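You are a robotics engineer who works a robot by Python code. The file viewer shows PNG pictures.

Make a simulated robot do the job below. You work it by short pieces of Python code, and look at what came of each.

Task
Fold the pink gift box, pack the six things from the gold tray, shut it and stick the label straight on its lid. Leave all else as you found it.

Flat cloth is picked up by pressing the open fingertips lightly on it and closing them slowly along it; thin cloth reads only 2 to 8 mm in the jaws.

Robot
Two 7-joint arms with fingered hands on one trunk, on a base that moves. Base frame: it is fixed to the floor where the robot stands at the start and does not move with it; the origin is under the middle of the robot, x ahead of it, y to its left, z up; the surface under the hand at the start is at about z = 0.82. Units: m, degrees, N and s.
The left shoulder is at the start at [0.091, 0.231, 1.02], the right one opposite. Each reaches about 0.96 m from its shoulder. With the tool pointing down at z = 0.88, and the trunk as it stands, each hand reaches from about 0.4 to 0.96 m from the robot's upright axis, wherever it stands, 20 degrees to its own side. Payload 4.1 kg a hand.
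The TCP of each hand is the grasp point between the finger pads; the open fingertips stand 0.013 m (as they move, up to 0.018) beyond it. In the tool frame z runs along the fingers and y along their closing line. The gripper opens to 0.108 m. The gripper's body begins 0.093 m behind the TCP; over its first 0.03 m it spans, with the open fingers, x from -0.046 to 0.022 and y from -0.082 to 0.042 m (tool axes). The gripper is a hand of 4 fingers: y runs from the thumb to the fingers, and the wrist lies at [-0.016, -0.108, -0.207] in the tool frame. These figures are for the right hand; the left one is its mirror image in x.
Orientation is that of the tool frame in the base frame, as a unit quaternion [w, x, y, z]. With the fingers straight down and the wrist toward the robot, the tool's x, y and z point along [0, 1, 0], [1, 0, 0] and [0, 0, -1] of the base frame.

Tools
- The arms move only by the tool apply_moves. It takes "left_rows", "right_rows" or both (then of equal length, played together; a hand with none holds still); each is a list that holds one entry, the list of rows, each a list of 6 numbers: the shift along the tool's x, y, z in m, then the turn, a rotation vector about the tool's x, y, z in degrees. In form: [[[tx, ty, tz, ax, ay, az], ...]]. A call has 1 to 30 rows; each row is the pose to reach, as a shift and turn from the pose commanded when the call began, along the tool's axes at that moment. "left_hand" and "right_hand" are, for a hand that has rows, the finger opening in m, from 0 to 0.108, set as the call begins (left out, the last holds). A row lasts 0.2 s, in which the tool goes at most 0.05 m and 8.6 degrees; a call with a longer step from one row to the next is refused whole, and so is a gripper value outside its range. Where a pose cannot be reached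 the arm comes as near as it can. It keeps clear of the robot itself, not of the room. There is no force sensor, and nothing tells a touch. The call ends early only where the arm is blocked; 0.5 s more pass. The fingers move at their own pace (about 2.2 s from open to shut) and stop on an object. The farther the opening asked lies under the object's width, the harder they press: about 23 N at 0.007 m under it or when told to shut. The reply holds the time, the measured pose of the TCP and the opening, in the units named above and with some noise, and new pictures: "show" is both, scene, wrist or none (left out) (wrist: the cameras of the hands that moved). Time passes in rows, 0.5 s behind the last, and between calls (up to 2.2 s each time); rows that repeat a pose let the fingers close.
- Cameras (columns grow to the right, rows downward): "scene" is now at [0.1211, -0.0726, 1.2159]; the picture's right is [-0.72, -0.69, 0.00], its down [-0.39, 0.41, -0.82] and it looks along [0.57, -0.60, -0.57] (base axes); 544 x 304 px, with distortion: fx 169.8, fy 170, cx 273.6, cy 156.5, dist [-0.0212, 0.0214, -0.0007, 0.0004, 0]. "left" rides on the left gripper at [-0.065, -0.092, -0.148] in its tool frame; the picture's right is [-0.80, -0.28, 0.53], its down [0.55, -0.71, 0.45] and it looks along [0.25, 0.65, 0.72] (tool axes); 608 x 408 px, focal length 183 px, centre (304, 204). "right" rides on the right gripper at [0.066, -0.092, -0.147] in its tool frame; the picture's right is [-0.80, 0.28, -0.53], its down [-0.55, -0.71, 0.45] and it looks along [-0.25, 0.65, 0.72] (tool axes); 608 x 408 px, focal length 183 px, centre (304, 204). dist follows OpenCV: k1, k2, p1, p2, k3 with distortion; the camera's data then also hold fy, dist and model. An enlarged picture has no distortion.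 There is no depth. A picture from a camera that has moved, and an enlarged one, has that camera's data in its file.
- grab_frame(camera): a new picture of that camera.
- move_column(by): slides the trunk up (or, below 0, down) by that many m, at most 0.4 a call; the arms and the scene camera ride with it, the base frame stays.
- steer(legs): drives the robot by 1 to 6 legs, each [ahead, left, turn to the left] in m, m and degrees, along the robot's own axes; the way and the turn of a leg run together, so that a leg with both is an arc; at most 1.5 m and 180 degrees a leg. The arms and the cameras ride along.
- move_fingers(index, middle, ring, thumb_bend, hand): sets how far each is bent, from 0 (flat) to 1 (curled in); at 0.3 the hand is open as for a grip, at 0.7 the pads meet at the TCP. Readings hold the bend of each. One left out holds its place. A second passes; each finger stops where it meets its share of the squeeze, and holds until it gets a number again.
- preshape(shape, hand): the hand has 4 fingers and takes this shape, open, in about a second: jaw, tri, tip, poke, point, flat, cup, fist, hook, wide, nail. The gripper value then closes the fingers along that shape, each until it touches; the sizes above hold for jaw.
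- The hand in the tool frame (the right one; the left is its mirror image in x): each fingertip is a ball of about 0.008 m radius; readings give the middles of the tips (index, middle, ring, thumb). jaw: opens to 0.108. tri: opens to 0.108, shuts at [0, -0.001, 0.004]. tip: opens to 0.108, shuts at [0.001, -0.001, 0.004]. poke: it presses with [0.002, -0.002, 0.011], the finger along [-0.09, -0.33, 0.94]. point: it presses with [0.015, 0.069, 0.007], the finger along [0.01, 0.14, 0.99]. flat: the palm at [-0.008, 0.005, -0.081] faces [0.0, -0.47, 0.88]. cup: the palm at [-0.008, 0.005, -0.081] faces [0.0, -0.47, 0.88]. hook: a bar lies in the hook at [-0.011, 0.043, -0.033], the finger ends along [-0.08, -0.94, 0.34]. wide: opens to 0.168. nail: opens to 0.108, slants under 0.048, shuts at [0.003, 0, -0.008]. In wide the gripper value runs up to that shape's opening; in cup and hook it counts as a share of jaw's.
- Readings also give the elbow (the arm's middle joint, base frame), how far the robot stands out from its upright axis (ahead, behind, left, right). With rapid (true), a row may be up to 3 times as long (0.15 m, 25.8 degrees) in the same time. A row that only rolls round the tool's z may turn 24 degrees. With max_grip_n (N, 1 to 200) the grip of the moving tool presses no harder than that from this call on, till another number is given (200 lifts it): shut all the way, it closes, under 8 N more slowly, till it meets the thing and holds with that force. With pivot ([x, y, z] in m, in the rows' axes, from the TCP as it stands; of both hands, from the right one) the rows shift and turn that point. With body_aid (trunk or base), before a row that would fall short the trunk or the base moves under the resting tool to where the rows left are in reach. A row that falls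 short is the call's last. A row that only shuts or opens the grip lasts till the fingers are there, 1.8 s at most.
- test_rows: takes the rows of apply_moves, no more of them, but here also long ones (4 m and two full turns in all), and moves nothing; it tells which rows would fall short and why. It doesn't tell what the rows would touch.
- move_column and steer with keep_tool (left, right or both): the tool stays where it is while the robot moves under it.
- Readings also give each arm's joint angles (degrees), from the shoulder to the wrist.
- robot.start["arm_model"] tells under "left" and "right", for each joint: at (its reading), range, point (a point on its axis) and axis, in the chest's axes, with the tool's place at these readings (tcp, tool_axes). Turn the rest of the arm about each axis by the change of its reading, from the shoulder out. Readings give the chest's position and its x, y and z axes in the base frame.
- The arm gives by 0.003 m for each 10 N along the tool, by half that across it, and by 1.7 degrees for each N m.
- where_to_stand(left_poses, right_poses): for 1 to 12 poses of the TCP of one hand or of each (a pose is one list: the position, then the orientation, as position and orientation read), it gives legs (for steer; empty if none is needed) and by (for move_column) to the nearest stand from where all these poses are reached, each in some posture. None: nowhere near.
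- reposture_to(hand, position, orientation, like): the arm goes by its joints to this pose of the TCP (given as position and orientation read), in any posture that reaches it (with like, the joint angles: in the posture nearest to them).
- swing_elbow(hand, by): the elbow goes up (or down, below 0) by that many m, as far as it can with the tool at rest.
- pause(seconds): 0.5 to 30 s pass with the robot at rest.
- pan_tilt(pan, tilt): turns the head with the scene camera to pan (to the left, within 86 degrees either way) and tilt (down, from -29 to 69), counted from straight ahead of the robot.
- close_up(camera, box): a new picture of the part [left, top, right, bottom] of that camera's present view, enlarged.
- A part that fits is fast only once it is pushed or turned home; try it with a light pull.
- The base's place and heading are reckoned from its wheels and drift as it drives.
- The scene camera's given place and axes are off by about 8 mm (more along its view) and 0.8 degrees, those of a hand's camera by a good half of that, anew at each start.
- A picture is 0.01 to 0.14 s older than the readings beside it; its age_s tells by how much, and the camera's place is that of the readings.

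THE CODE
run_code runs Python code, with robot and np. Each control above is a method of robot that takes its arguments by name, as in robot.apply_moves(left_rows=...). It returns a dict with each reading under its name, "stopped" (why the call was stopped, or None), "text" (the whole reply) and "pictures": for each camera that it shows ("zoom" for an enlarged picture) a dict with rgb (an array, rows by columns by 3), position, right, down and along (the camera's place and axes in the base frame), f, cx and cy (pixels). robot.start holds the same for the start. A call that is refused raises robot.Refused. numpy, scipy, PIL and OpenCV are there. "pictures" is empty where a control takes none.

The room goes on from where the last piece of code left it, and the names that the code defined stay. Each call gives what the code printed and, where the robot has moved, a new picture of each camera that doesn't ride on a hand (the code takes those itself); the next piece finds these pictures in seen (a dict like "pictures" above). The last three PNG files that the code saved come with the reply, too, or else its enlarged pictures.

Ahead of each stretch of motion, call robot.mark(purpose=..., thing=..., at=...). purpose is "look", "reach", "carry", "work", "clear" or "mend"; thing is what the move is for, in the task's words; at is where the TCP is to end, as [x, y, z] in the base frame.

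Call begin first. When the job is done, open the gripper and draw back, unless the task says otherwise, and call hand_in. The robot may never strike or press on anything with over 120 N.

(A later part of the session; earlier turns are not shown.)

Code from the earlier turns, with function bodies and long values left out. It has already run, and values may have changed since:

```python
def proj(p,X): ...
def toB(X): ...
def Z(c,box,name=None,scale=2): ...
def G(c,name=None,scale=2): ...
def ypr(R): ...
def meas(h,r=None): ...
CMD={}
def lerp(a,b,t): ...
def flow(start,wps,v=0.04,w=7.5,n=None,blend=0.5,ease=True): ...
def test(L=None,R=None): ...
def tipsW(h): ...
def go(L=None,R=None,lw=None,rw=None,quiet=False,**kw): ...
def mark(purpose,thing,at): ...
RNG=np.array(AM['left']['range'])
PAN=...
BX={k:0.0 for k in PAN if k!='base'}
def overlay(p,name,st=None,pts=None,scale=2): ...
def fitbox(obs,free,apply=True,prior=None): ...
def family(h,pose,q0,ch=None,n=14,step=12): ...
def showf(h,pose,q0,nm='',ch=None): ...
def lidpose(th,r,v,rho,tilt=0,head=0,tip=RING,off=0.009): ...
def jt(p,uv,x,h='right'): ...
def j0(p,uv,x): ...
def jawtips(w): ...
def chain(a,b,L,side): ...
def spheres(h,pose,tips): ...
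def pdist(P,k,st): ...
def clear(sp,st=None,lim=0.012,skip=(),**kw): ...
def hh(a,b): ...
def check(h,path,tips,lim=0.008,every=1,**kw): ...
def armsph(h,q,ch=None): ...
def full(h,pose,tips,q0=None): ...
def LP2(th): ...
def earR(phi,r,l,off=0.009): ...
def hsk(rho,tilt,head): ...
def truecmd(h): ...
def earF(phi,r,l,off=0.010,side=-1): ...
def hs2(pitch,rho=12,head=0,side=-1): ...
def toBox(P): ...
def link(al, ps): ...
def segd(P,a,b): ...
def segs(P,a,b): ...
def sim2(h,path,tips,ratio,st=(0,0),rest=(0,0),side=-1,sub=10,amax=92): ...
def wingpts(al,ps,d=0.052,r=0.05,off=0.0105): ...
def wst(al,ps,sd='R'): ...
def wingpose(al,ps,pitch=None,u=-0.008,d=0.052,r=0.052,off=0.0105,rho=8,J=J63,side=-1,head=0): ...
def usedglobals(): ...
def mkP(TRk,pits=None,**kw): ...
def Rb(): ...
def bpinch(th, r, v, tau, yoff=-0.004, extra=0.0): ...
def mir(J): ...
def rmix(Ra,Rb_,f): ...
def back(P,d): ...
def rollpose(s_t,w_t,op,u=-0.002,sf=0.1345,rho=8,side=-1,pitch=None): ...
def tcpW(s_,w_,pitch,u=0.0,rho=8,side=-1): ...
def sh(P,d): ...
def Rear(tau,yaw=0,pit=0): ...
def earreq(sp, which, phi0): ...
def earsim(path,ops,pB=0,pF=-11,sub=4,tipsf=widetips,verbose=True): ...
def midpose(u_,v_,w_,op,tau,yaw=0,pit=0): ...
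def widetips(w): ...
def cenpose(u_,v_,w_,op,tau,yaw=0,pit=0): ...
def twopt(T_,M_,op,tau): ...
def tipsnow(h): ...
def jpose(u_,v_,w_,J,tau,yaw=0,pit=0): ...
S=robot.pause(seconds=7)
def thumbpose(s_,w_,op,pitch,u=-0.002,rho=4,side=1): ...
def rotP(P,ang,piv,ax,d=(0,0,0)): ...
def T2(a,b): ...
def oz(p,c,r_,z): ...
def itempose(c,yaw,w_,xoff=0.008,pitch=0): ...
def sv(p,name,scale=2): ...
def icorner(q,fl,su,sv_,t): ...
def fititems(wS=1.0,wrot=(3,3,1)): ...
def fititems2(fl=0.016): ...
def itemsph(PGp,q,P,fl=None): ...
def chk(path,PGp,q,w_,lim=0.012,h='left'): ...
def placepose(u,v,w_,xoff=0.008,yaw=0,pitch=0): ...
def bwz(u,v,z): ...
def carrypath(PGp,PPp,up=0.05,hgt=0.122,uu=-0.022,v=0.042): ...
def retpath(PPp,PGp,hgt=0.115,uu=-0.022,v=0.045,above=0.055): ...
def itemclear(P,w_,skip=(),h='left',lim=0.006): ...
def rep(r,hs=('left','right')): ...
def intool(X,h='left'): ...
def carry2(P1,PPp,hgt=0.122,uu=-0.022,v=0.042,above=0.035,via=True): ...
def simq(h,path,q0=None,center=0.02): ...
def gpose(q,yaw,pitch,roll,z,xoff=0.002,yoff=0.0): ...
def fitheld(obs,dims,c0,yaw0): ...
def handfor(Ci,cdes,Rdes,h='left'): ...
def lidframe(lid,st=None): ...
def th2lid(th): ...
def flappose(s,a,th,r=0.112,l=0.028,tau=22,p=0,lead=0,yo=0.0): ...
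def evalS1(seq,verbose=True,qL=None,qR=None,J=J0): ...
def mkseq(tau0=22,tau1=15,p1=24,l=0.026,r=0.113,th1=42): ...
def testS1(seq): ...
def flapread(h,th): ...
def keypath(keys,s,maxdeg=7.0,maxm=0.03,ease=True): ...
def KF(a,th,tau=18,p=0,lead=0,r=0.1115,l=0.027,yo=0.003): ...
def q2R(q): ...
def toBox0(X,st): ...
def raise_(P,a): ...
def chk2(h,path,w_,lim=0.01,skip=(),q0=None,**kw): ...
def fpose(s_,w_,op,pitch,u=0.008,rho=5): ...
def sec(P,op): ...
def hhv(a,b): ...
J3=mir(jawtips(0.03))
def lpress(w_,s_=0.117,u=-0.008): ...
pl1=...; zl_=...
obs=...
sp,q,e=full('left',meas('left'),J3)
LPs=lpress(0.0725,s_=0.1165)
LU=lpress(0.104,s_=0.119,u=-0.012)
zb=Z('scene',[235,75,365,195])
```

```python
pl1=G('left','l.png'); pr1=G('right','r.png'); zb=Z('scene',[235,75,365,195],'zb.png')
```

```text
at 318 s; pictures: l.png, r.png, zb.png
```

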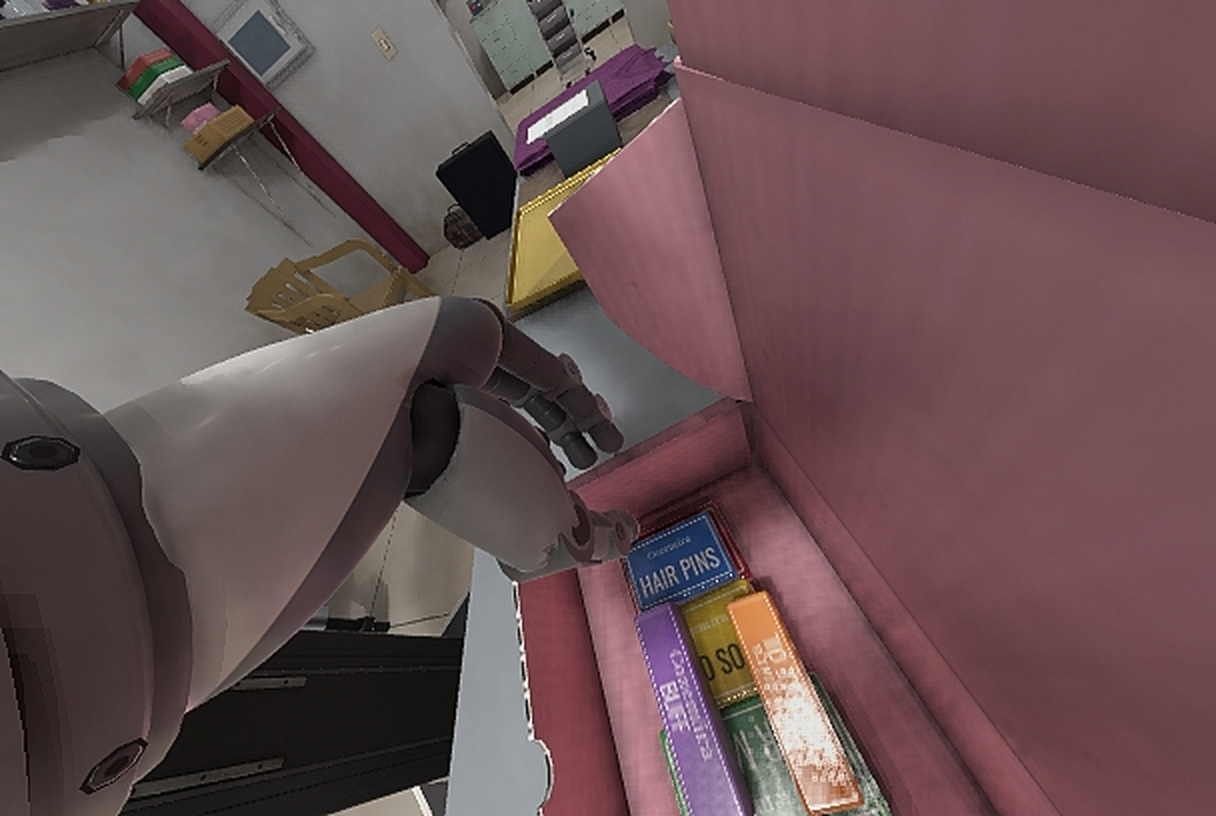

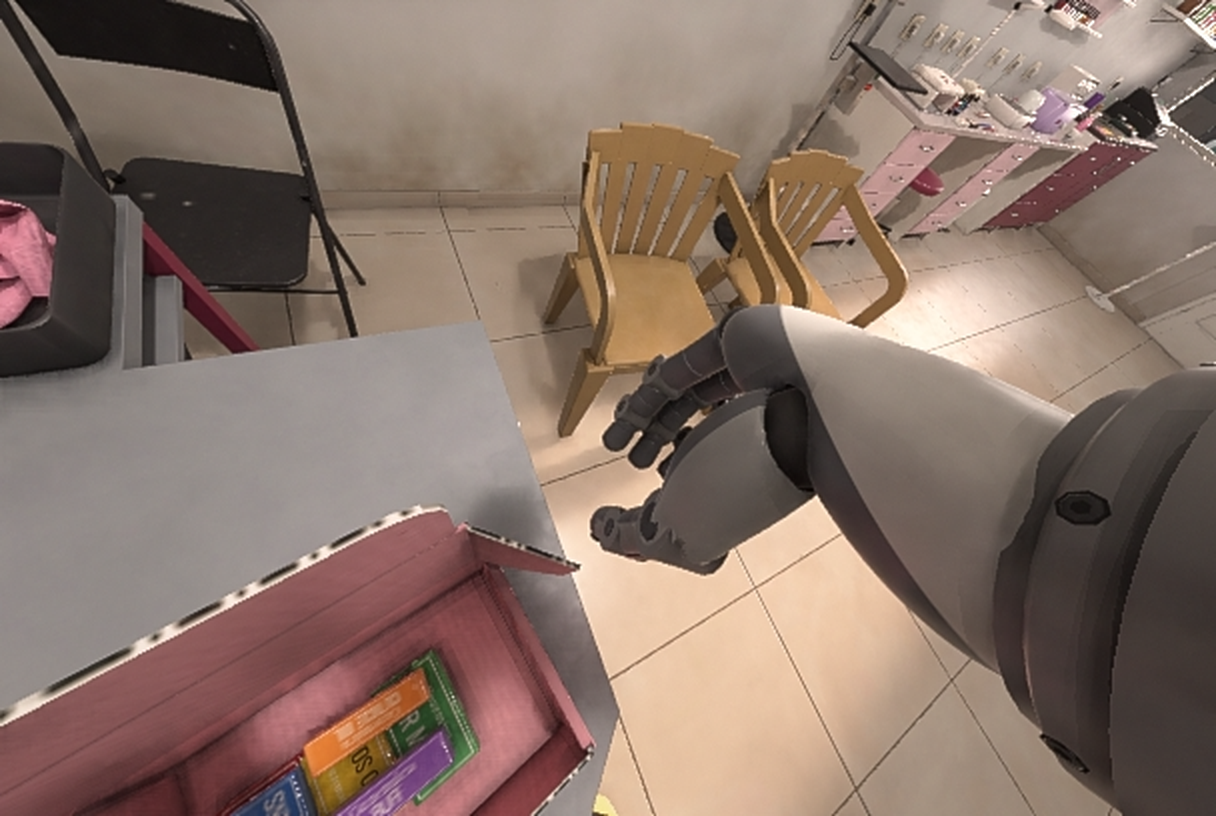

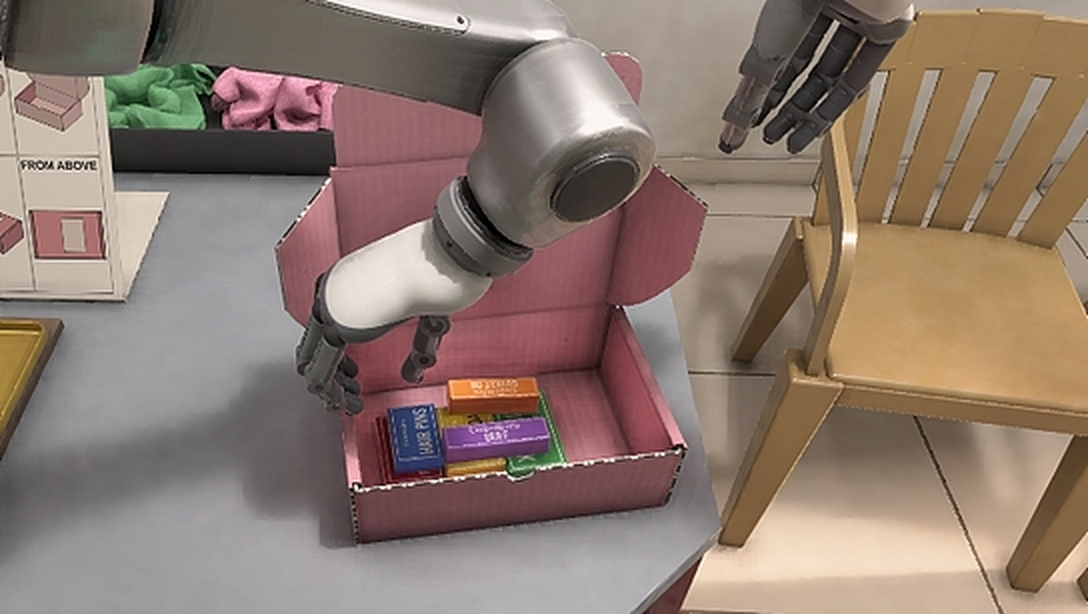

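```python
obs=[(pl1,'lid',0.308,0.113,676,62),(pl1,'dL',0.2796,0.177,549,216),(pl1,'lid',0.153,0.113,750,402),
(pr1,'lid',0.308,-0.113,464,525),(pr1,'dR',0.2796,-0.177,579,567),(pr1,'F',-0.1525,-0.121,592,749),
(zb,'lid',0.308,0.113,331,170),(zb,'dL',0.2796,0.177,277,250),(zb,'dR',0.2796,-0.177,707,207),(zb,'F',-0.1525,0.121,355,490),(zb,'F',-0.1525,-0.121,684,448),(zb,'F',-0.0795,-0.121,666,503),(zb,'F',-0.0795,0.121,359,543),(zb,'lid',0.153,-0.113,609,304)]
st=fitbox(obs,['x','y','yaw','lid','dL','dR','F','B'])
overlay(zb,'o1.png'); overlay(pl1,'o2.png'); overlay(pr1,'o3.png')
for k in PAN: print(k,PAN[k])
```

```text
{'x': np.float64(0.0054), 'y': np.float64(-0.0744), 'yaw': np.float64(8.1), 'lid': np.float64(0.7), 'dL': np.float64(47.0), 'dR': np.float64(50.1), 'F': np.float64(87.6), 'B': np.float64(88.4)} res mm [0.6 1.5 2.  1.3 0.9 1.9 0.3 0.9 1.7 1.6 1.  2.9 3.  0.8]
base (None, None, None, [(-0.0795, -0.124), (0.0795, -0.124), (0.0795, 0.124), (-0.0795, 0.124)])
F ('base', (-0.0795, 0), (-1, 0), [(-0.0795, -0.121), (-0.1525, -0.121), (-0.1525, 0.121), (-0.0795, 0.121)])
B ('base', (0.0795, 0), (1, 0), [(0.0795, -0.121), (0.153, -0.121), (0.153, 0.121), (0.0795, 0.121)])
lid ('B', (0.153, 0), (1, 0), [(0.153, -0.113), (0.308, -0.113), (0.308, 0.113), (0.153, 0.113)])
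tuck ('lid', (0.308, 0), (1, 0), [(0.308, -0.108), (0.36, -0.108), (0.371, -0.103), (0.376, -0.092), (0.376, 0.092), (0.371, 0.103), (0.36, 0.108), (0.308, 0.108)])
dL ('lid', (0, 0.113), (0, 1), [(0.155, 0.113), (0.16, 0.13), (0.171, 0.144), (0.195, 0.162), (0.222, 0.177), (0.2796, 0.177), (0.301, 0.113)])
eFL ('F', (0, 0.121), (0, 1), [(-0.083, 0.121), (-0.083, 0.193), (-0.086, 0.196), (-0.135, 0.196), (-0.147, 0.171), (-0.15, 0.121)])
eBL ('B', (0, 0.121), (0, 1), [(0.083, 0.121), (0.083, 0.193), (0.086, 0.196), (0.135, 0.196), (0.147, 0.171), (0.15, 0.121)])
sL ('base', (0, 0.124), (0, 1), [(-0.0805, 0.124), (-0.0805, 0.198), (0.0805, 0.198), (0.0805, 0.124)])
tL ('sL', (0, 0.198), (0, 1), [(-0.077, 0.198), (-0.077, 0.2045), (0.077, 0.2045), (0.077, 0.198)])
iL ('tL', (0, 0.2045), (0, 1), [(-0.077, 0.2045), (-0.0736, 0.2755), (0.0736, 0.2755), (0.077, 0.2045)])
dR ('lid', (0, -0.113), (0, -1), [(0.155, -0.113), (0.16, -0.13), (0.171, -0.144), (0.195, -0.162), (0.222, -0.177), (0.2796, -0.177), (0.301, -0.113)])
eFR ('F', (0, -0.121), (0, -1), [(-0.083, -0.121), (-0.083, -0.193), (-0.086, -0.196), (-0.135, -0.196), (-0.147, -0.171), (-0.15, -0.121)])
eBR ('B', (0, -0.121), (0, -1), [(0.083, -0.121), (0.083, -0.193), (0.086, -0.196), (0.135, -0.196), (0.147, -0.171), (0.15, -0.121)])
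sR ('base', (0, -0.124), (0, -1), [(-0.0805, -0.124), (-0.0805, -0.198), (0.0805, -0.198), (0.0805, -0.124)])
tR ('sR', (0, -0.198), (0, -1), [(-0.077, -0.198), (-0.077, -0.2045), (0.077, -0.2045), (0.077, -0.198)])
iR ('tR', (0, -0.2045), (0, -1), [(-0.077, -0.2045), (-0.0736, -0.2755), (0.0736, -0.2755), (0.077, -0.2045)])
at 318 s; pictures: o1.png, o2.png, o3.png
```

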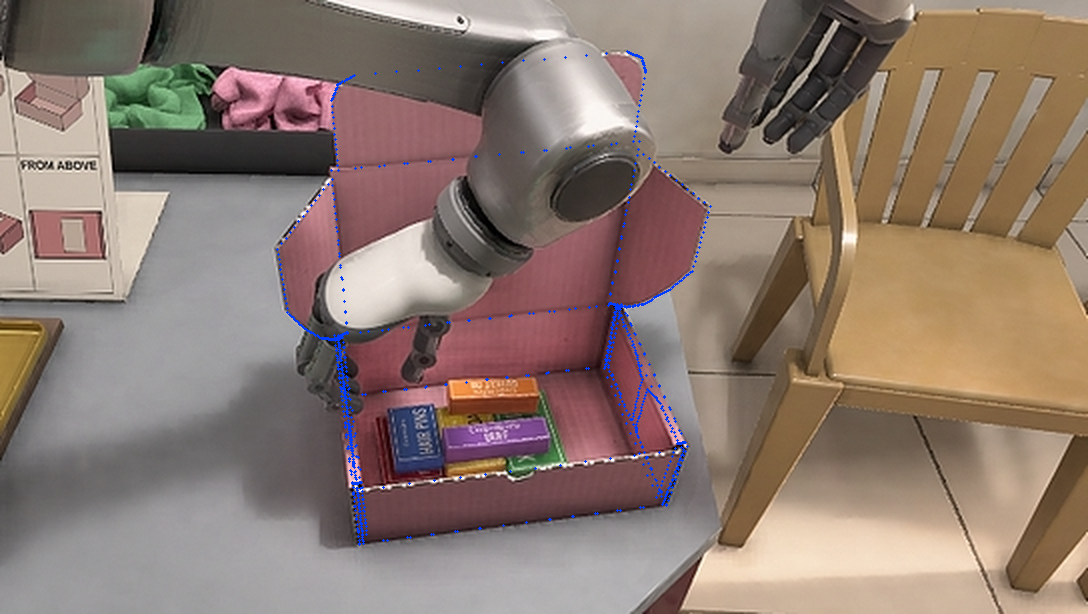

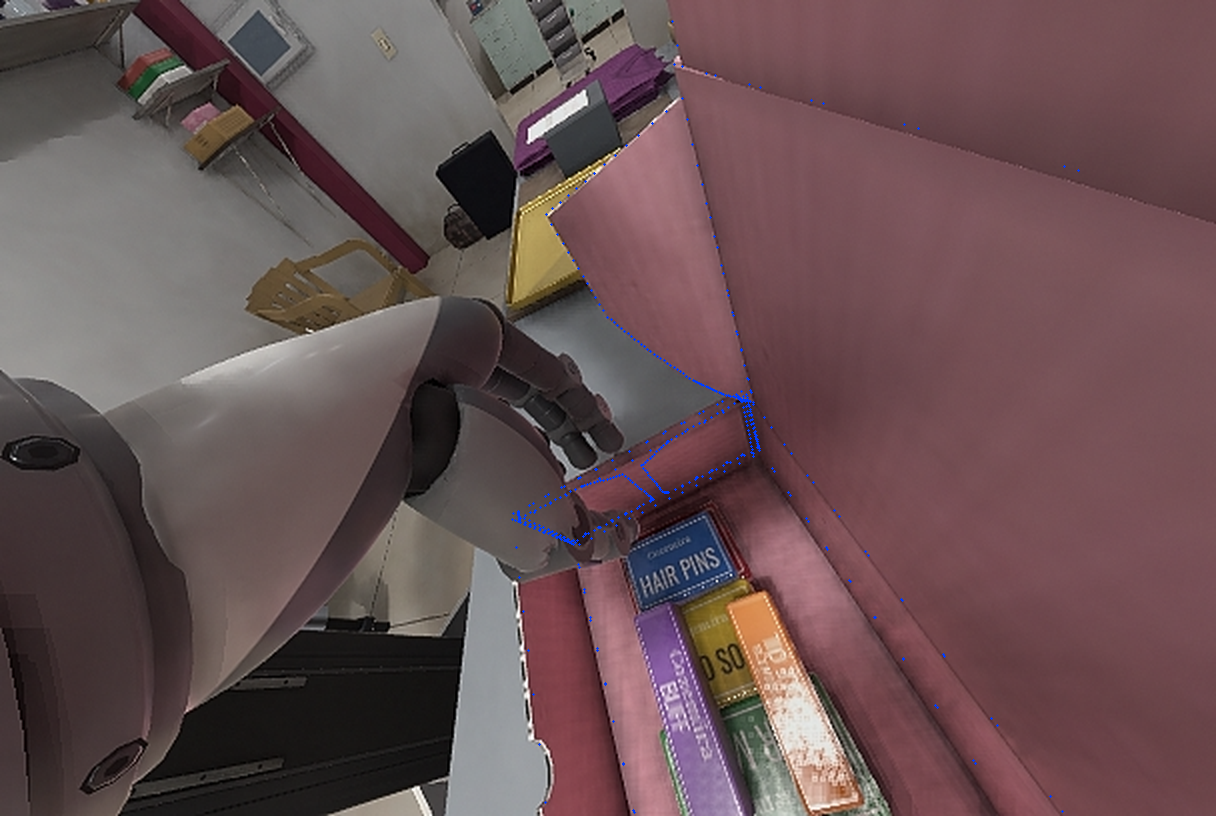

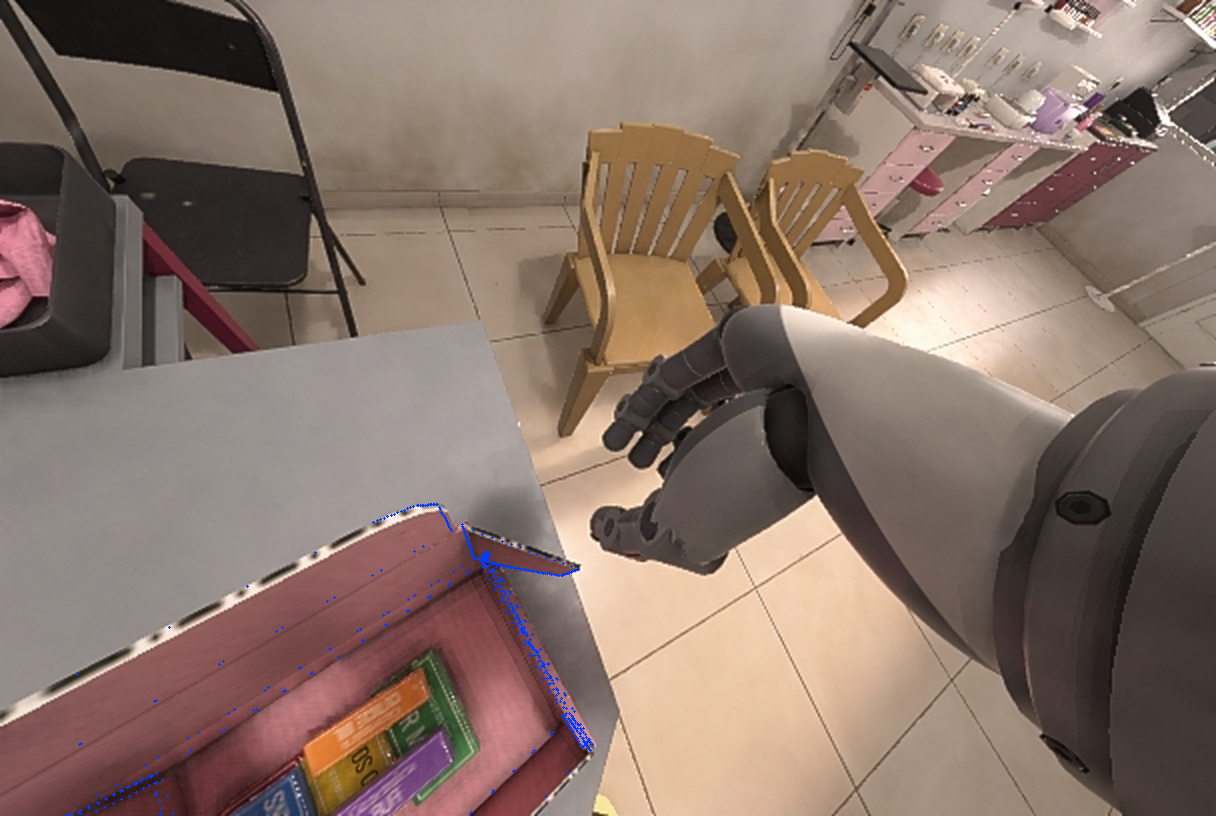

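```python
for w_ in (0,0.03): print(w_,np.round(jawtips(w_),4),np.round(widetips(w_),4))
print({k:v for k,v in S.items() if k not in('pictures','text')})
```

```text
0 [[ 0.0088  0.0075  0.004 ]
 [-0.0098  0.0075  0.004 ]
 [-0.028   0.0075  0.    ]
 [ 0.001  -0.0075  0.003 ]] [[-0.0088  0.0075  0.004 ]
 [ 0.0098  0.0075  0.004 ]
 [ 0.028   0.0075  0.    ]
 [-0.001  -0.0075  0.003 ]]
0.03 [[ 0.0088  0.0225  0.004 ]
 [-0.0098  0.0225  0.004 ]
 [-0.028   0.0225  0.    ]
 [-0.0012 -0.0225  0.003 ]] [[-0.0088  0.0225  0.004 ]
 [ 0.0098  0.0225  0.004 ]
 [ 0.028   0.0225  0.    ]
 [ 0.0012 -0.0225  0.003 ]]
{'stopped': None, 'clock': 318.3, 'left_position': [0.5398, -0.5629, 0.9296], 'left_orientation': [0.061, 0.009, 0.998, -0.001], 'left_grip_width': 0.0281, 'left_shape': 'wide', 'left_bend': [0.58, 0.58, 0.59, 0.6], 'left_fingertips': [[-0.0084, 0.0232, 0.0046], [0.0091, 0.0229, 0.005], [0.0276, 0.0234, -0.0002], [0.0012, -0.0227, 0.0028]], 'left_joint angles': [99.5, 20.6, -100.7, 72.3, -86.5, 101.8, -12.5], 'left_elbow': [0.4432, -0.3671, 1.2674], 'right_position': [0.5966, -0.8412, 1.0659], 'right_orientation': [-0.109, 0.952, 0.272, 0.086], 'right_grip_width': 0.0304, 'right_shape': 'jaw', 'right_bend': [0.59, 0.59, 0.59, 0.59], 'right_fingertips': [[0.0083, 0.0241, 0.0041], [-0.0104, 0.0228, 0.0039], [-0.0282, 0.0221, 0.0003], [-0.001, -0.0228, 0.0024]], 'right_joint angles': [96.2, 63.6, -85.5, 89.1, -102.8, 77.9, -78.8], 'right_elbow': [0.2405, -1.0197, 1.3204], "left joints allow a turn about the tool's z of": [250.0, -190.0], 'trunk travel left (down, up)': [-0.698, 0.242], 'robot x, y, heading': [-0.0511, -0.4974, -8.7], 'stands out': [0.746, 0.289, 0.303, 0.549], 'chest position': [-0.0497, -0.5016, 1.1924], 'chest axes': [[0.9876, -0.1569, -0.005], [0.1569, 0.9876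, 0.0015], [0.0047, -0.0022, 1.0]], 'head pan, tilt': [0.0, 48.1]}
at 318 s; pictures: none, as the robot has not moved
```

```python
th0=180-BX['B']-BX['lid']; print('th0',th0)
aL,aR=BX['dL'],BX['dR']
GL=flappose(1,aL,th0,r=0.113,l=0.027,tau=18,p=3,lead=2,yo=0.002)
GR=flappose(-1,aR,th0,r=0.113,l=0.027,tau=18,p=3,lead=2,yo=0.002)
print(np.round(toBox(GL[0]),3),ypr(GL[1]),np.round(toBox(GR[0]),3),ypr(GR[1]))
print(np.round(toBox(CMD['left'][0]),3),np.round(toBox(CMD['right'][0]),3))
preL=flappose(1,aL,th0,r=0.158,l=0.05,tau=16,p=3,lead=4,yo=0.002)
midL=(bwz(-0.008,0.145,0.205),rmix(CMD['left'][1],preL[1],0.65))
Lp=flow(CMD['left'],[midL,preL,GL],v=0.03,w=7)
Rp=flow(CMD['right'],[back(GR,0.045),GR],v=0.03,w=7,n=len(Lp))
print(len(Lp),len(Rp))
sL=chk2('left',Lp,0.03,lim=0.01); sR=chk2('right',Rp,0.03,lim=0.01)
print([round(hhv(a,b),3) for a,b in zip(sL,sR)])
t=test(L=Lp,R=Rp)
```

```text
th0 90.95118116680528
[0.065 0.133 0.189] [ 57.3  -3.7 -17.3] [ 0.064 -0.132  0.189] [-44.2  -3.6  17.2]
[-0.004  0.093  0.109] [ 0.058 -0.183  0.248]
9 9
   l 4 [0.007 0.145 0.211] dL~i8(in)3 
   l 5 [0.031 0.147 0.224] dL~i8(out)10 
  q end [ 105.   42.  -98.   95. -107.   81.  -41.]
  q end [  93.   58.  -87.   96. -115.   73.  -66.]
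[np.float64(0.077), np.float64(0.068), np.float64(0.071), np.float64(0.073), np.float64(0.069), np.float64(0.071), np.float64(0.069), np.float64(0.062), np.float64(0.059)]
every row is in reach
left fingertips at the last pose, as now bent (base frame): [[0.632, -0.515, 1.005], [0.619, -0.504, 1.0], [0.605, -0.49, 0.999], [0.593, -0.542, 1.007]]
right fingertips at the last pose, as now bent (base frame): [[0.626, -0.802, 1.006], [0.611, -0.813, 1.0], [0.596, -0.824, 0.999], [0.59, -0.772, 1.007]]
at 318 s; pictures: scene
```

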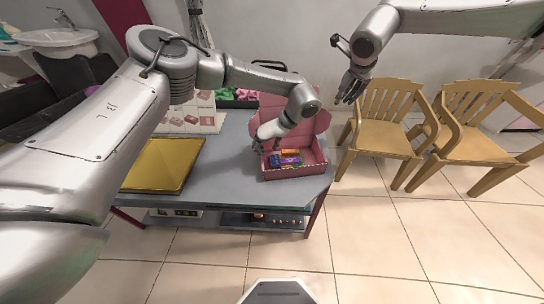

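```python
midL=(bwz(-0.008,0.162,0.205),rmix(CMD['left'][1],preL[1],0.65))
preL=flappose(1,aL,th0,r=0.155,l=0.052,tau=16,p=3,lead=4,yo=0.001)
Lp=flow(CMD['left'],[midL,preL,GL],v=0.03,w=7)
Rp=flow(CMD['right'],[back(GR,0.045),GR],v=0.03,w=7,n=len(Lp))
sL=chk2('left',Lp,0.03,lim=0.011); sR=chk2('right',Rp,0.03,lim=0.011)
print(len(Lp),[round(float(hhv(a,b)),3) for a,b in zip(sL,sR)])
seq=[(48,91,dict(r=.113,l=.027,tau=18,p=3,lead=2,yo=.002)),(65,90,dict(r=.113,l=.027,tau=18,p=10,lead=7,yo=.003)),(82,87,dict(r=.113,l=.027,tau=18,p=17,lead=5,yo=.003)),(102,80,dict(r=.113,l=.027,tau=18,p=23,lead=-1,yo=.003)),(102,62,dict(r=.113,l=.027,tau=15,p=24,lead=-2,yo=.003)),(100,52,dict(r=.113,l=.027,tau=13,p=24,lead=-2,yo=.003)),(97,42,dict(r=.113,l=.027,tau=11,p=23,lead=-1,yo=.003))]
evalS1(seq,qL=[105,42,-98,95,-107,81,-41],qR=[93,58,-87,96,-115,73,-66])
print(RNG)
```

```text
q end [ 105.   42.  -98.   95. -107.   81.  -41.]
  q end [  93.   58.  -87.   96. -115.   73.  -66.]
9 [0.078, 0.073, 0.08, 0.085, 0.081, 0.077, 0.07, 0.062, 0.059]
a48 th91 {'r': 0.113, 'l': 0.027, 'tau': 18, 'p': 3, 'lead': 2, 'yo': 0.002} hh cam/cam 60 | L [105, 41, -98, 94, -107, 82, -40] 0.000 | R [93, 59, -87, 96, -115, 72, -69] 0.000
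      L:  | R: 
a65 th90 {'r': 0.113, 'l': 0.027, 'tau': 18, 'p': 10, 'lead': 7, 'yo': 0.003} hh cam/cam 67 | L [104, 38, -96, 89, -99, 88, -25] 0.000 | R [93, 55, -86, 92, -110, 82, -52] 0.000
      L:  | R: 
a82 th87 {'r': 0.113, 'l': 0.027, 'tau': 18, 'p': 17, 'lead': 5, 'yo': 0.003} hh w0/w0 83 | L [102, 38, -94, 89, -97, 89, -11] 0.000 | R [92, 55, -84, 93, -108, 84, -38] 0.000
      L:  | R: 
a102 th80 {'r': 0.113, 'l': 0.027, 'tau': 18, 'p': 23, 'lead': -1, 'yo': 0.003} hh w0/w0 73 | L [102, 37, -94, 94, -100, 88, 11] 0.000 | R [90, 56, -82, 101, -111, 83, -18] 0.000
      L: lid~i8(in)11 | R: lid~i8(in)11
a102 th62 {'r': 0.113, 'l': 0.027, 'tau': 15, 'p': 24, 'lead': -2, 'yo': 0.003} hh w3/w2 75 | L [104, 33, -99, 108, -115, 90, 33] 0.000 | R [86, 61, -85, 118, -130, 80, 1] 0.000
      L: lid~i8(in)11 | R: lid~i8(in)11
a100 th52 {'r': 0.113, 'l': 0.027, 'tau': 13, 'p': 24, 'lead': -2, 'yo': 0.003} hh w3/w3 62 | L [103, 28, -103, 113, -123, 94, 42] 0.000 | R [83, 61, -87, 125, -144, 82, 9] 0.000
      L: lid~i8(in)11 | R: lid~i8(in)11
a97 th42 {'r': 0.113, 'l': 0.027, 'tau': 11, 'p': 23, 'lead': -1, 'yo': 0.003} hh w3/w3 45 | L [102, 22, -107, 114, -130, 101, 51] 0.000 | R [79, 59, -90, 130, -158, 88, 16] 0.000
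      L: lid~i8(in)11 | R: lid~i8(in)11
[[ -66.  170.]
 [ -23.  147.]
 [-147.  147.]
 [   2.  144.]
 [-164.  164.]
 [-115.  115.]
 [-172.  172.]]
at 318 s; pictures: none, as the robot has not moved
```

```python
mark('reach',"side flaps of the pink gift box's lid",GL[0])
go(L=Lp,R=Rp)
pl=G('left','l.png'); pr=G('right','r.png')
print(flapread('left',th0)); print(flapread('right',th0))
overlay(pl,'l.png'); overlay(pr,'r.png')
```

```text
t 321.0 stopped None chest z 1.1909
  l [0.0522 0.0663 0.1882] [ 57.4  -3.5 -17.2] err mm [ 1.2 -0.  -0.6] deg 0.2 w 0.0281 wide [0.58, 0.58, 0.59, 0.6]
     tips [[-0.0084, 0.0232, 0.0046], [0.0092, 0.0235, 0.0046], [0.0276, 0.0234, -0.0002], [0.0012, -0.0227, 0.0028]] q [105.6, 41.7, -98.8, 94.4, -106.6, 80.7, -41.1] elb [-0.17  0.32  0.53]
  r [ 0.09   -0.1952  0.1874] [-44.2  -3.5  17.3] err mm [ 2.7  0.7 -1.4] deg 0.1 w 0.0304 jaw [0.59, 0.59, 0.59, 0.59]
     tips [[0.0083, 0.0241, 0.0041], [-0.0104, 0.0228, 0.0039], [-0.0282, 0.0221, 0.0003], [-0.001, -0.0228, 0.0024]] q [92.9, 58.5, -87.0, 96.2, -115.2, 73.3, -66.7] elb [-0.21 -0.46  0.48]
[[ 0.1096  0.0306 -0.0052]
 [ 0.1041  0.0418  0.0072]
 [ 0.103   0.0544  0.0215]
 [ 0.1105  0.0029  0.0326]]
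[[ 0.1092  0.0315 -0.0055]
 [ 0.1036  0.0415  0.0093]
 [ 0.1016  0.0521  0.0239]
 [ 0.1102  0.0008  0.0312]]
at 321 s; pictures: scene, l.png, r.png
```

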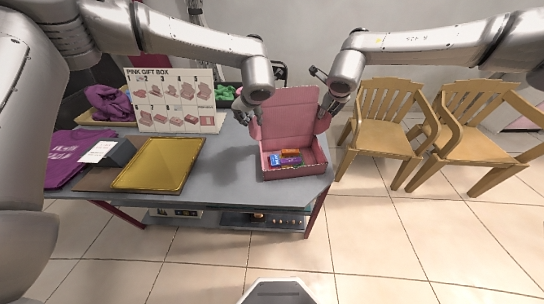

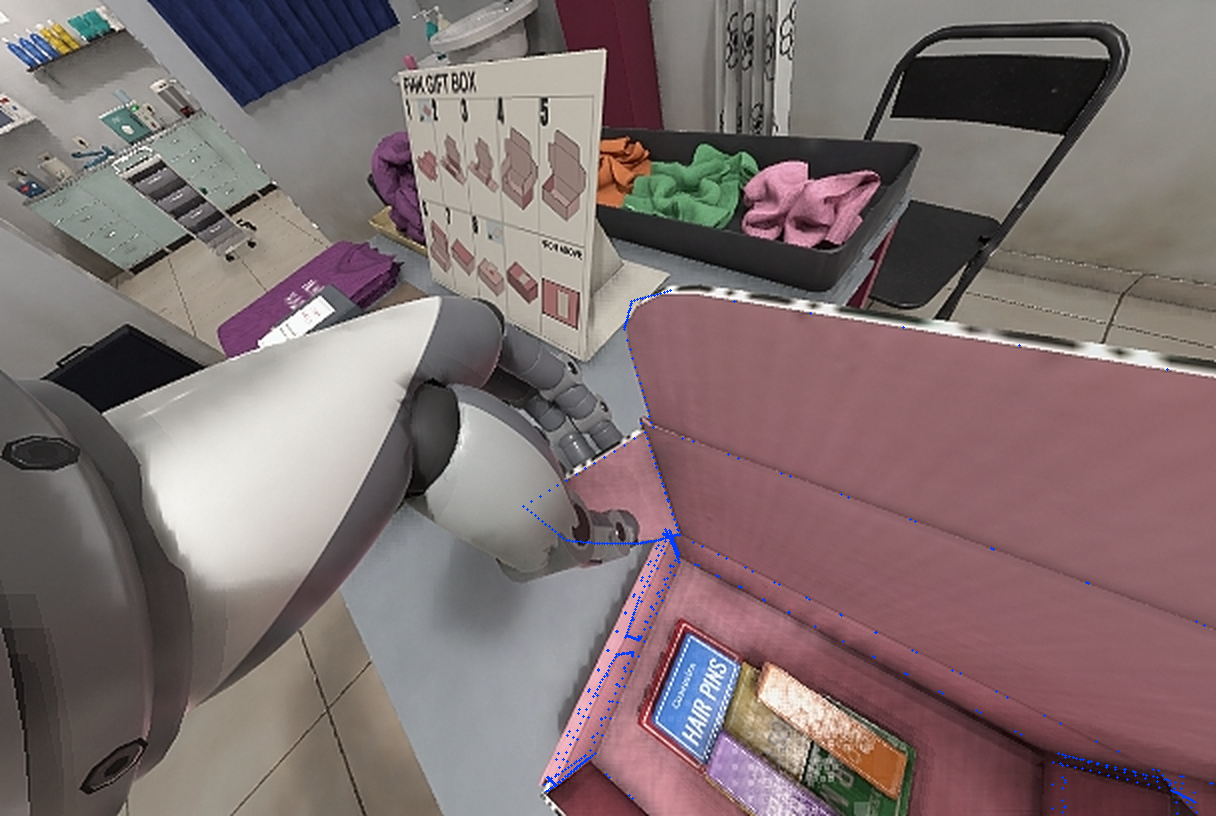

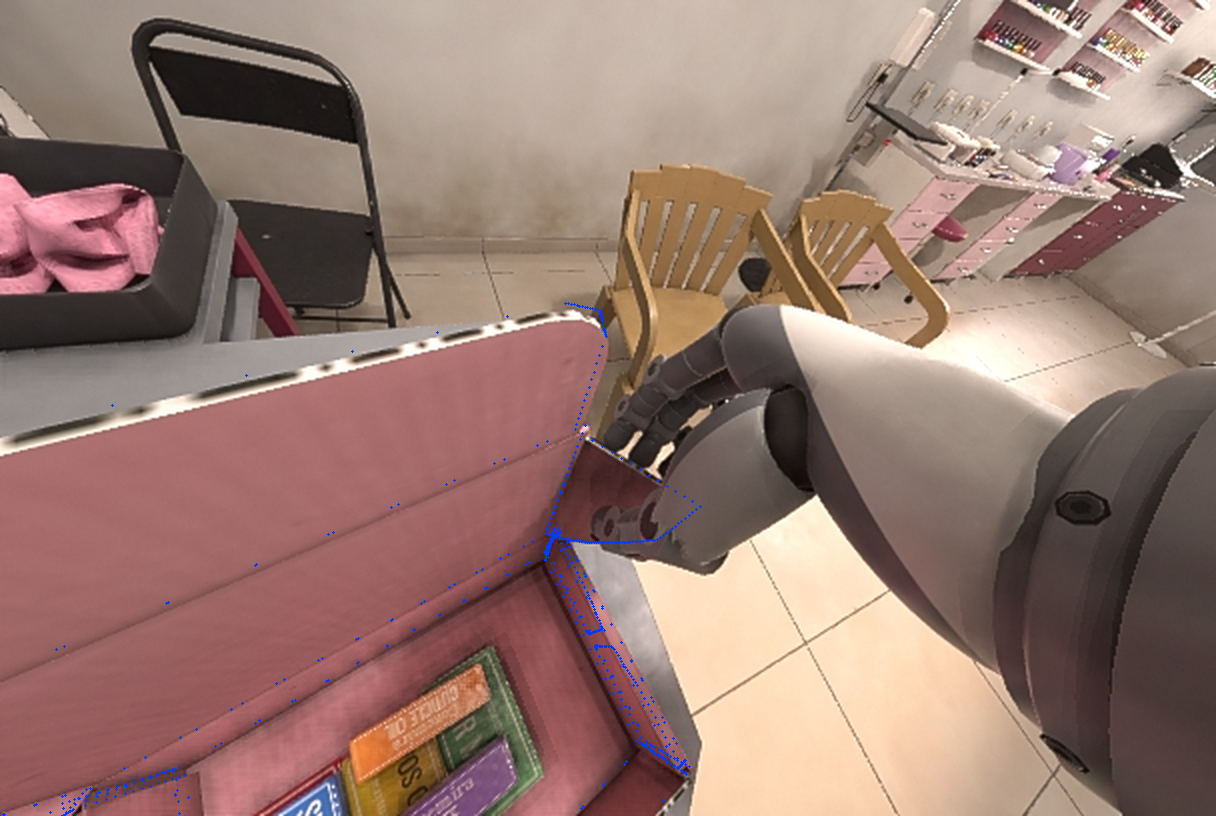

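```python
k0=KF(48.5,th0,tau=18,p=3,lead=2,r=0.113,l=0.027,yo=0.002)
k1=KF(65,90,tau=18,p=10,lead=7,r=0.113,l=0.027,yo=0.003)
k2=KF(82,87,tau=18,p=17,lead=5,r=0.113,l=0.027,yo=0.003)
k3=KF(102,80,tau=18,p=23,lead=-1,r=0.113,l=0.027,yo=0.003)
Lp,Rp=keypath([k0,k1,k2,k3],1,maxdeg=6.5,maxm=0.02)
Lp=[CMD['left']]+Lp; Rp=[CMD['right']]+Rp
t=test(L=Lp,R=Rp)
assert 'short' not in t['text']
mark('work',"side flaps of the pink gift box's lid",Lp[-1][0])
go(L=Lp,R=Rp,lw=0.0,rw=0.0)
pl=G('left','l.png'); pr=G('right','r.png')
print(flapread('left',80)); print(flapread('right',80))
stt=dict(BX,lid=th2lid(80),dL=102,dR=102)
overlay(pl,'l.png',st=stt); overlay(pr,'r.png',st=stt)
zb=Z('scene',[215,60,375,195],'z.png')
```

```text
every row is in reach
left fingertips at the last pose, as now bent (base frame): [[0.59, -0.526, 0.994], [0.573, -0.529, 0.985], [0.555, -0.53, 0.98], [0.579, -0.569, 1.008]]
right fingertips at the last pose, as now bent (base frame): [[0.585, -0.79, 0.994], [0.569, -0.786, 0.985], [0.551, -0.784, 0.98], [0.577, -0.746, 1.007]]
t 324.7 stopped None chest z 1.1905
  l [0.0246 0.0417 0.1813] [109.7 -23.7 -27.9] err mm [-0.2  1.9 -0.8] deg 1.4 w 0.0 wide [0.71, 0.7, 0.7, 0.69]
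     tips [[-0.0088, 0.0046, 0.0039], [0.0095, 0.0062, 0.0027], [0.0274, 0.0071, 0.0001], [-0.0009, -0.01, 0.0025]] q [102.8, 36.6, -94.5, 94.0, -99.7, 88.8, 10.4] elb [-0.15  0.29  0.5 ]
  r [ 0.0572 -0.1812  0.1806] [-93.3 -23.7  27.7] err mm [ 1.3 -2.6 -1.5] deg 1.3 w 0.003 jaw [0.71, 0.71, 0.71, 0.67]
     tips [[0.0089, 0.003, 0.0028], [-0.0096, 0.0056, 0.0031], [-0.0281, 0.0051, -0.0003], [0.0007, -0.012, 0.0014]] q [90.5, 56.6, -83.9, 101.2, -111.2, 83.5, -17.0] elb [-0.2  -0.45  0.46]
[[ 0.1099  0.0039  0.0178]
 [ 0.1047  0.0025  0.0354]
 [ 0.1012  0.001   0.0531]
 [ 0.1138 -0.0107  0.0248]]
[[ 0.1106  0.0036  0.0172]
 [ 0.1037  0.0027  0.0346]
 [ 0.1012  0.      0.053 ]
 [ 0.1146 -0.0114  0.0245]]
at 325 s; pictures: scene, l.png, r.png, z.png
```

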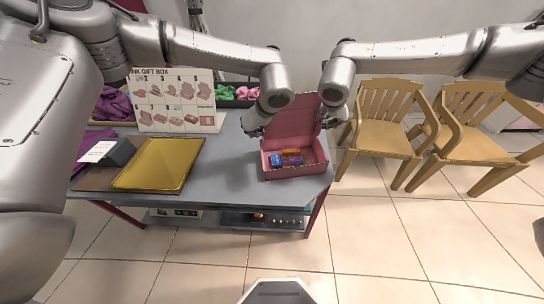

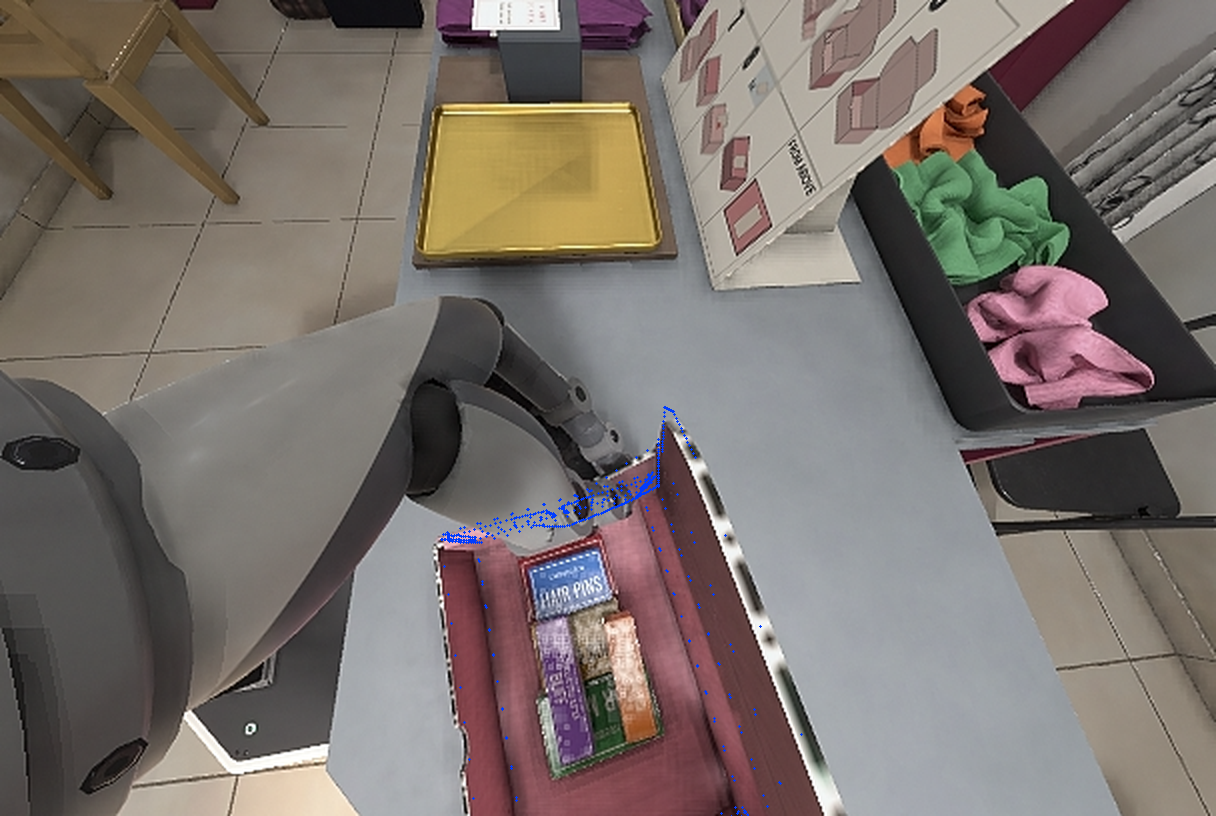

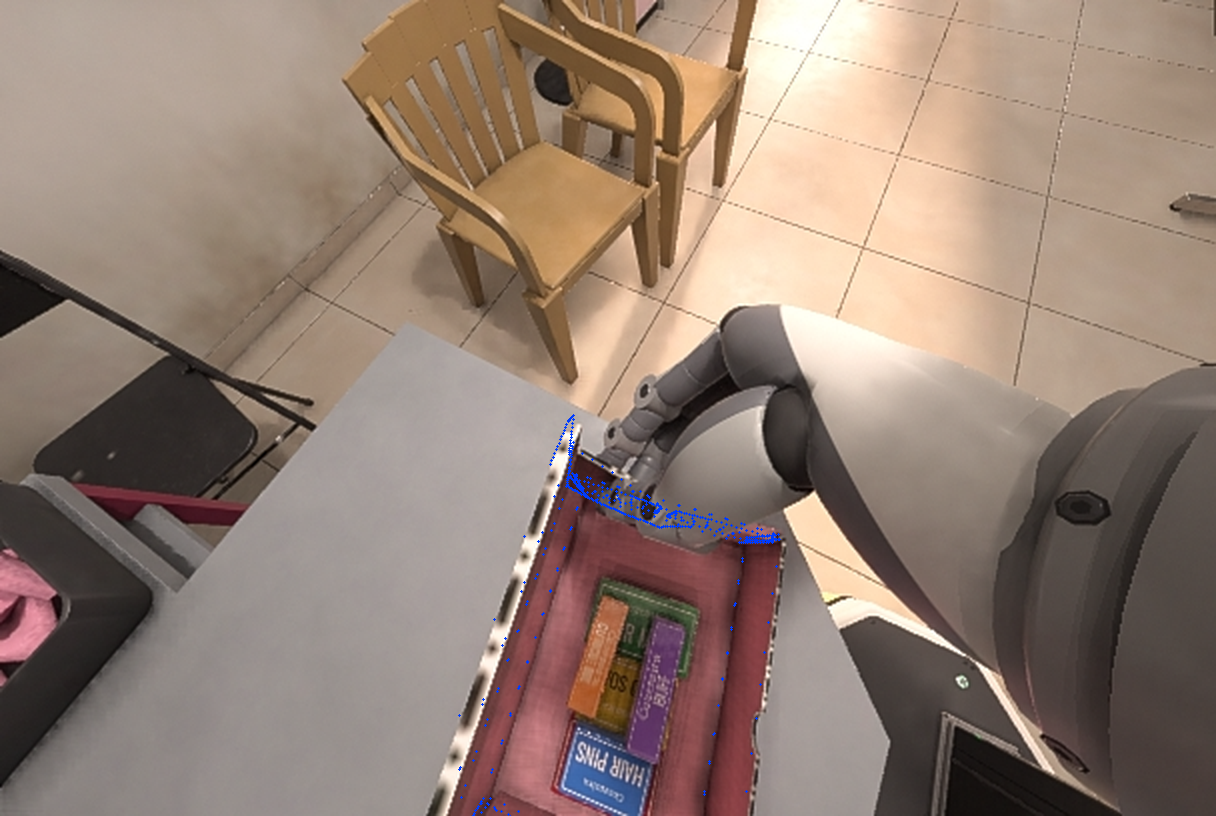

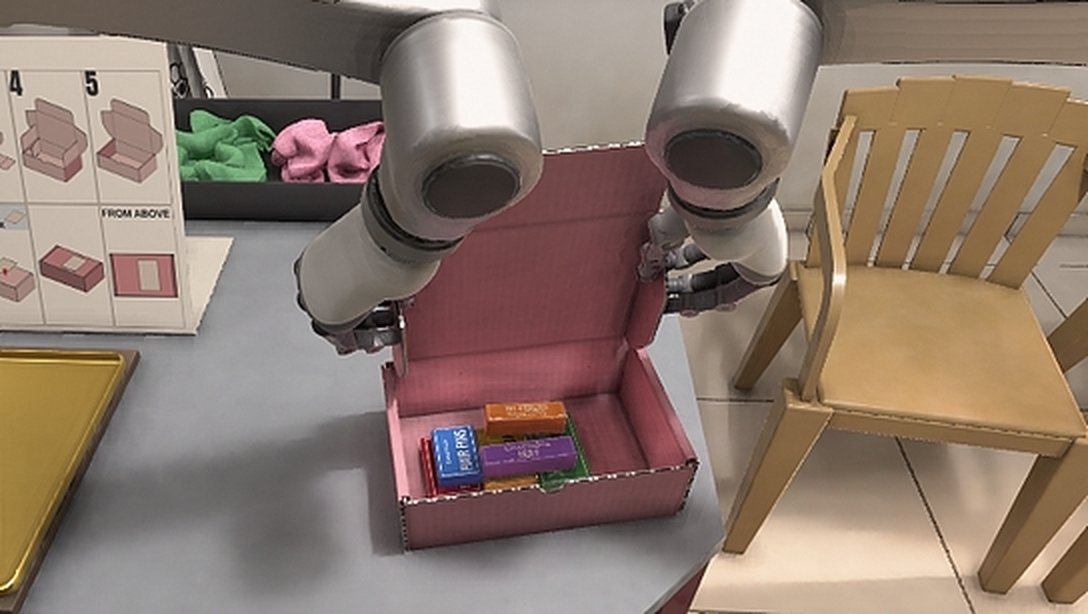

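```python
BX.update(lid=th2lid(80),dL=99,dR=99)
def zc(X,half=22,name='z.png',cam='scene',p=None):
    p=p or G(cam,'tmp.png')
    c=proj(p,np.array([X]))[0]
    return Z(cam,[int(c[0]-half*1.6),int(c[1]-half*0.9),int(c[0]+half*1.6),int(c[1]+half*0.9)],name)
ps=G('scene','tmp.png')
z1=zc(bwz(0.05,0.113,0.10),28,'z1.png',p=ps); z2=zc(bwz(0.05,-0.113,0.10),28,'z2.png',p=ps)
overlay(zb,'z3.png')
```

```text
at 325 s; pictures: z1.png, z2.png, z3.png
```

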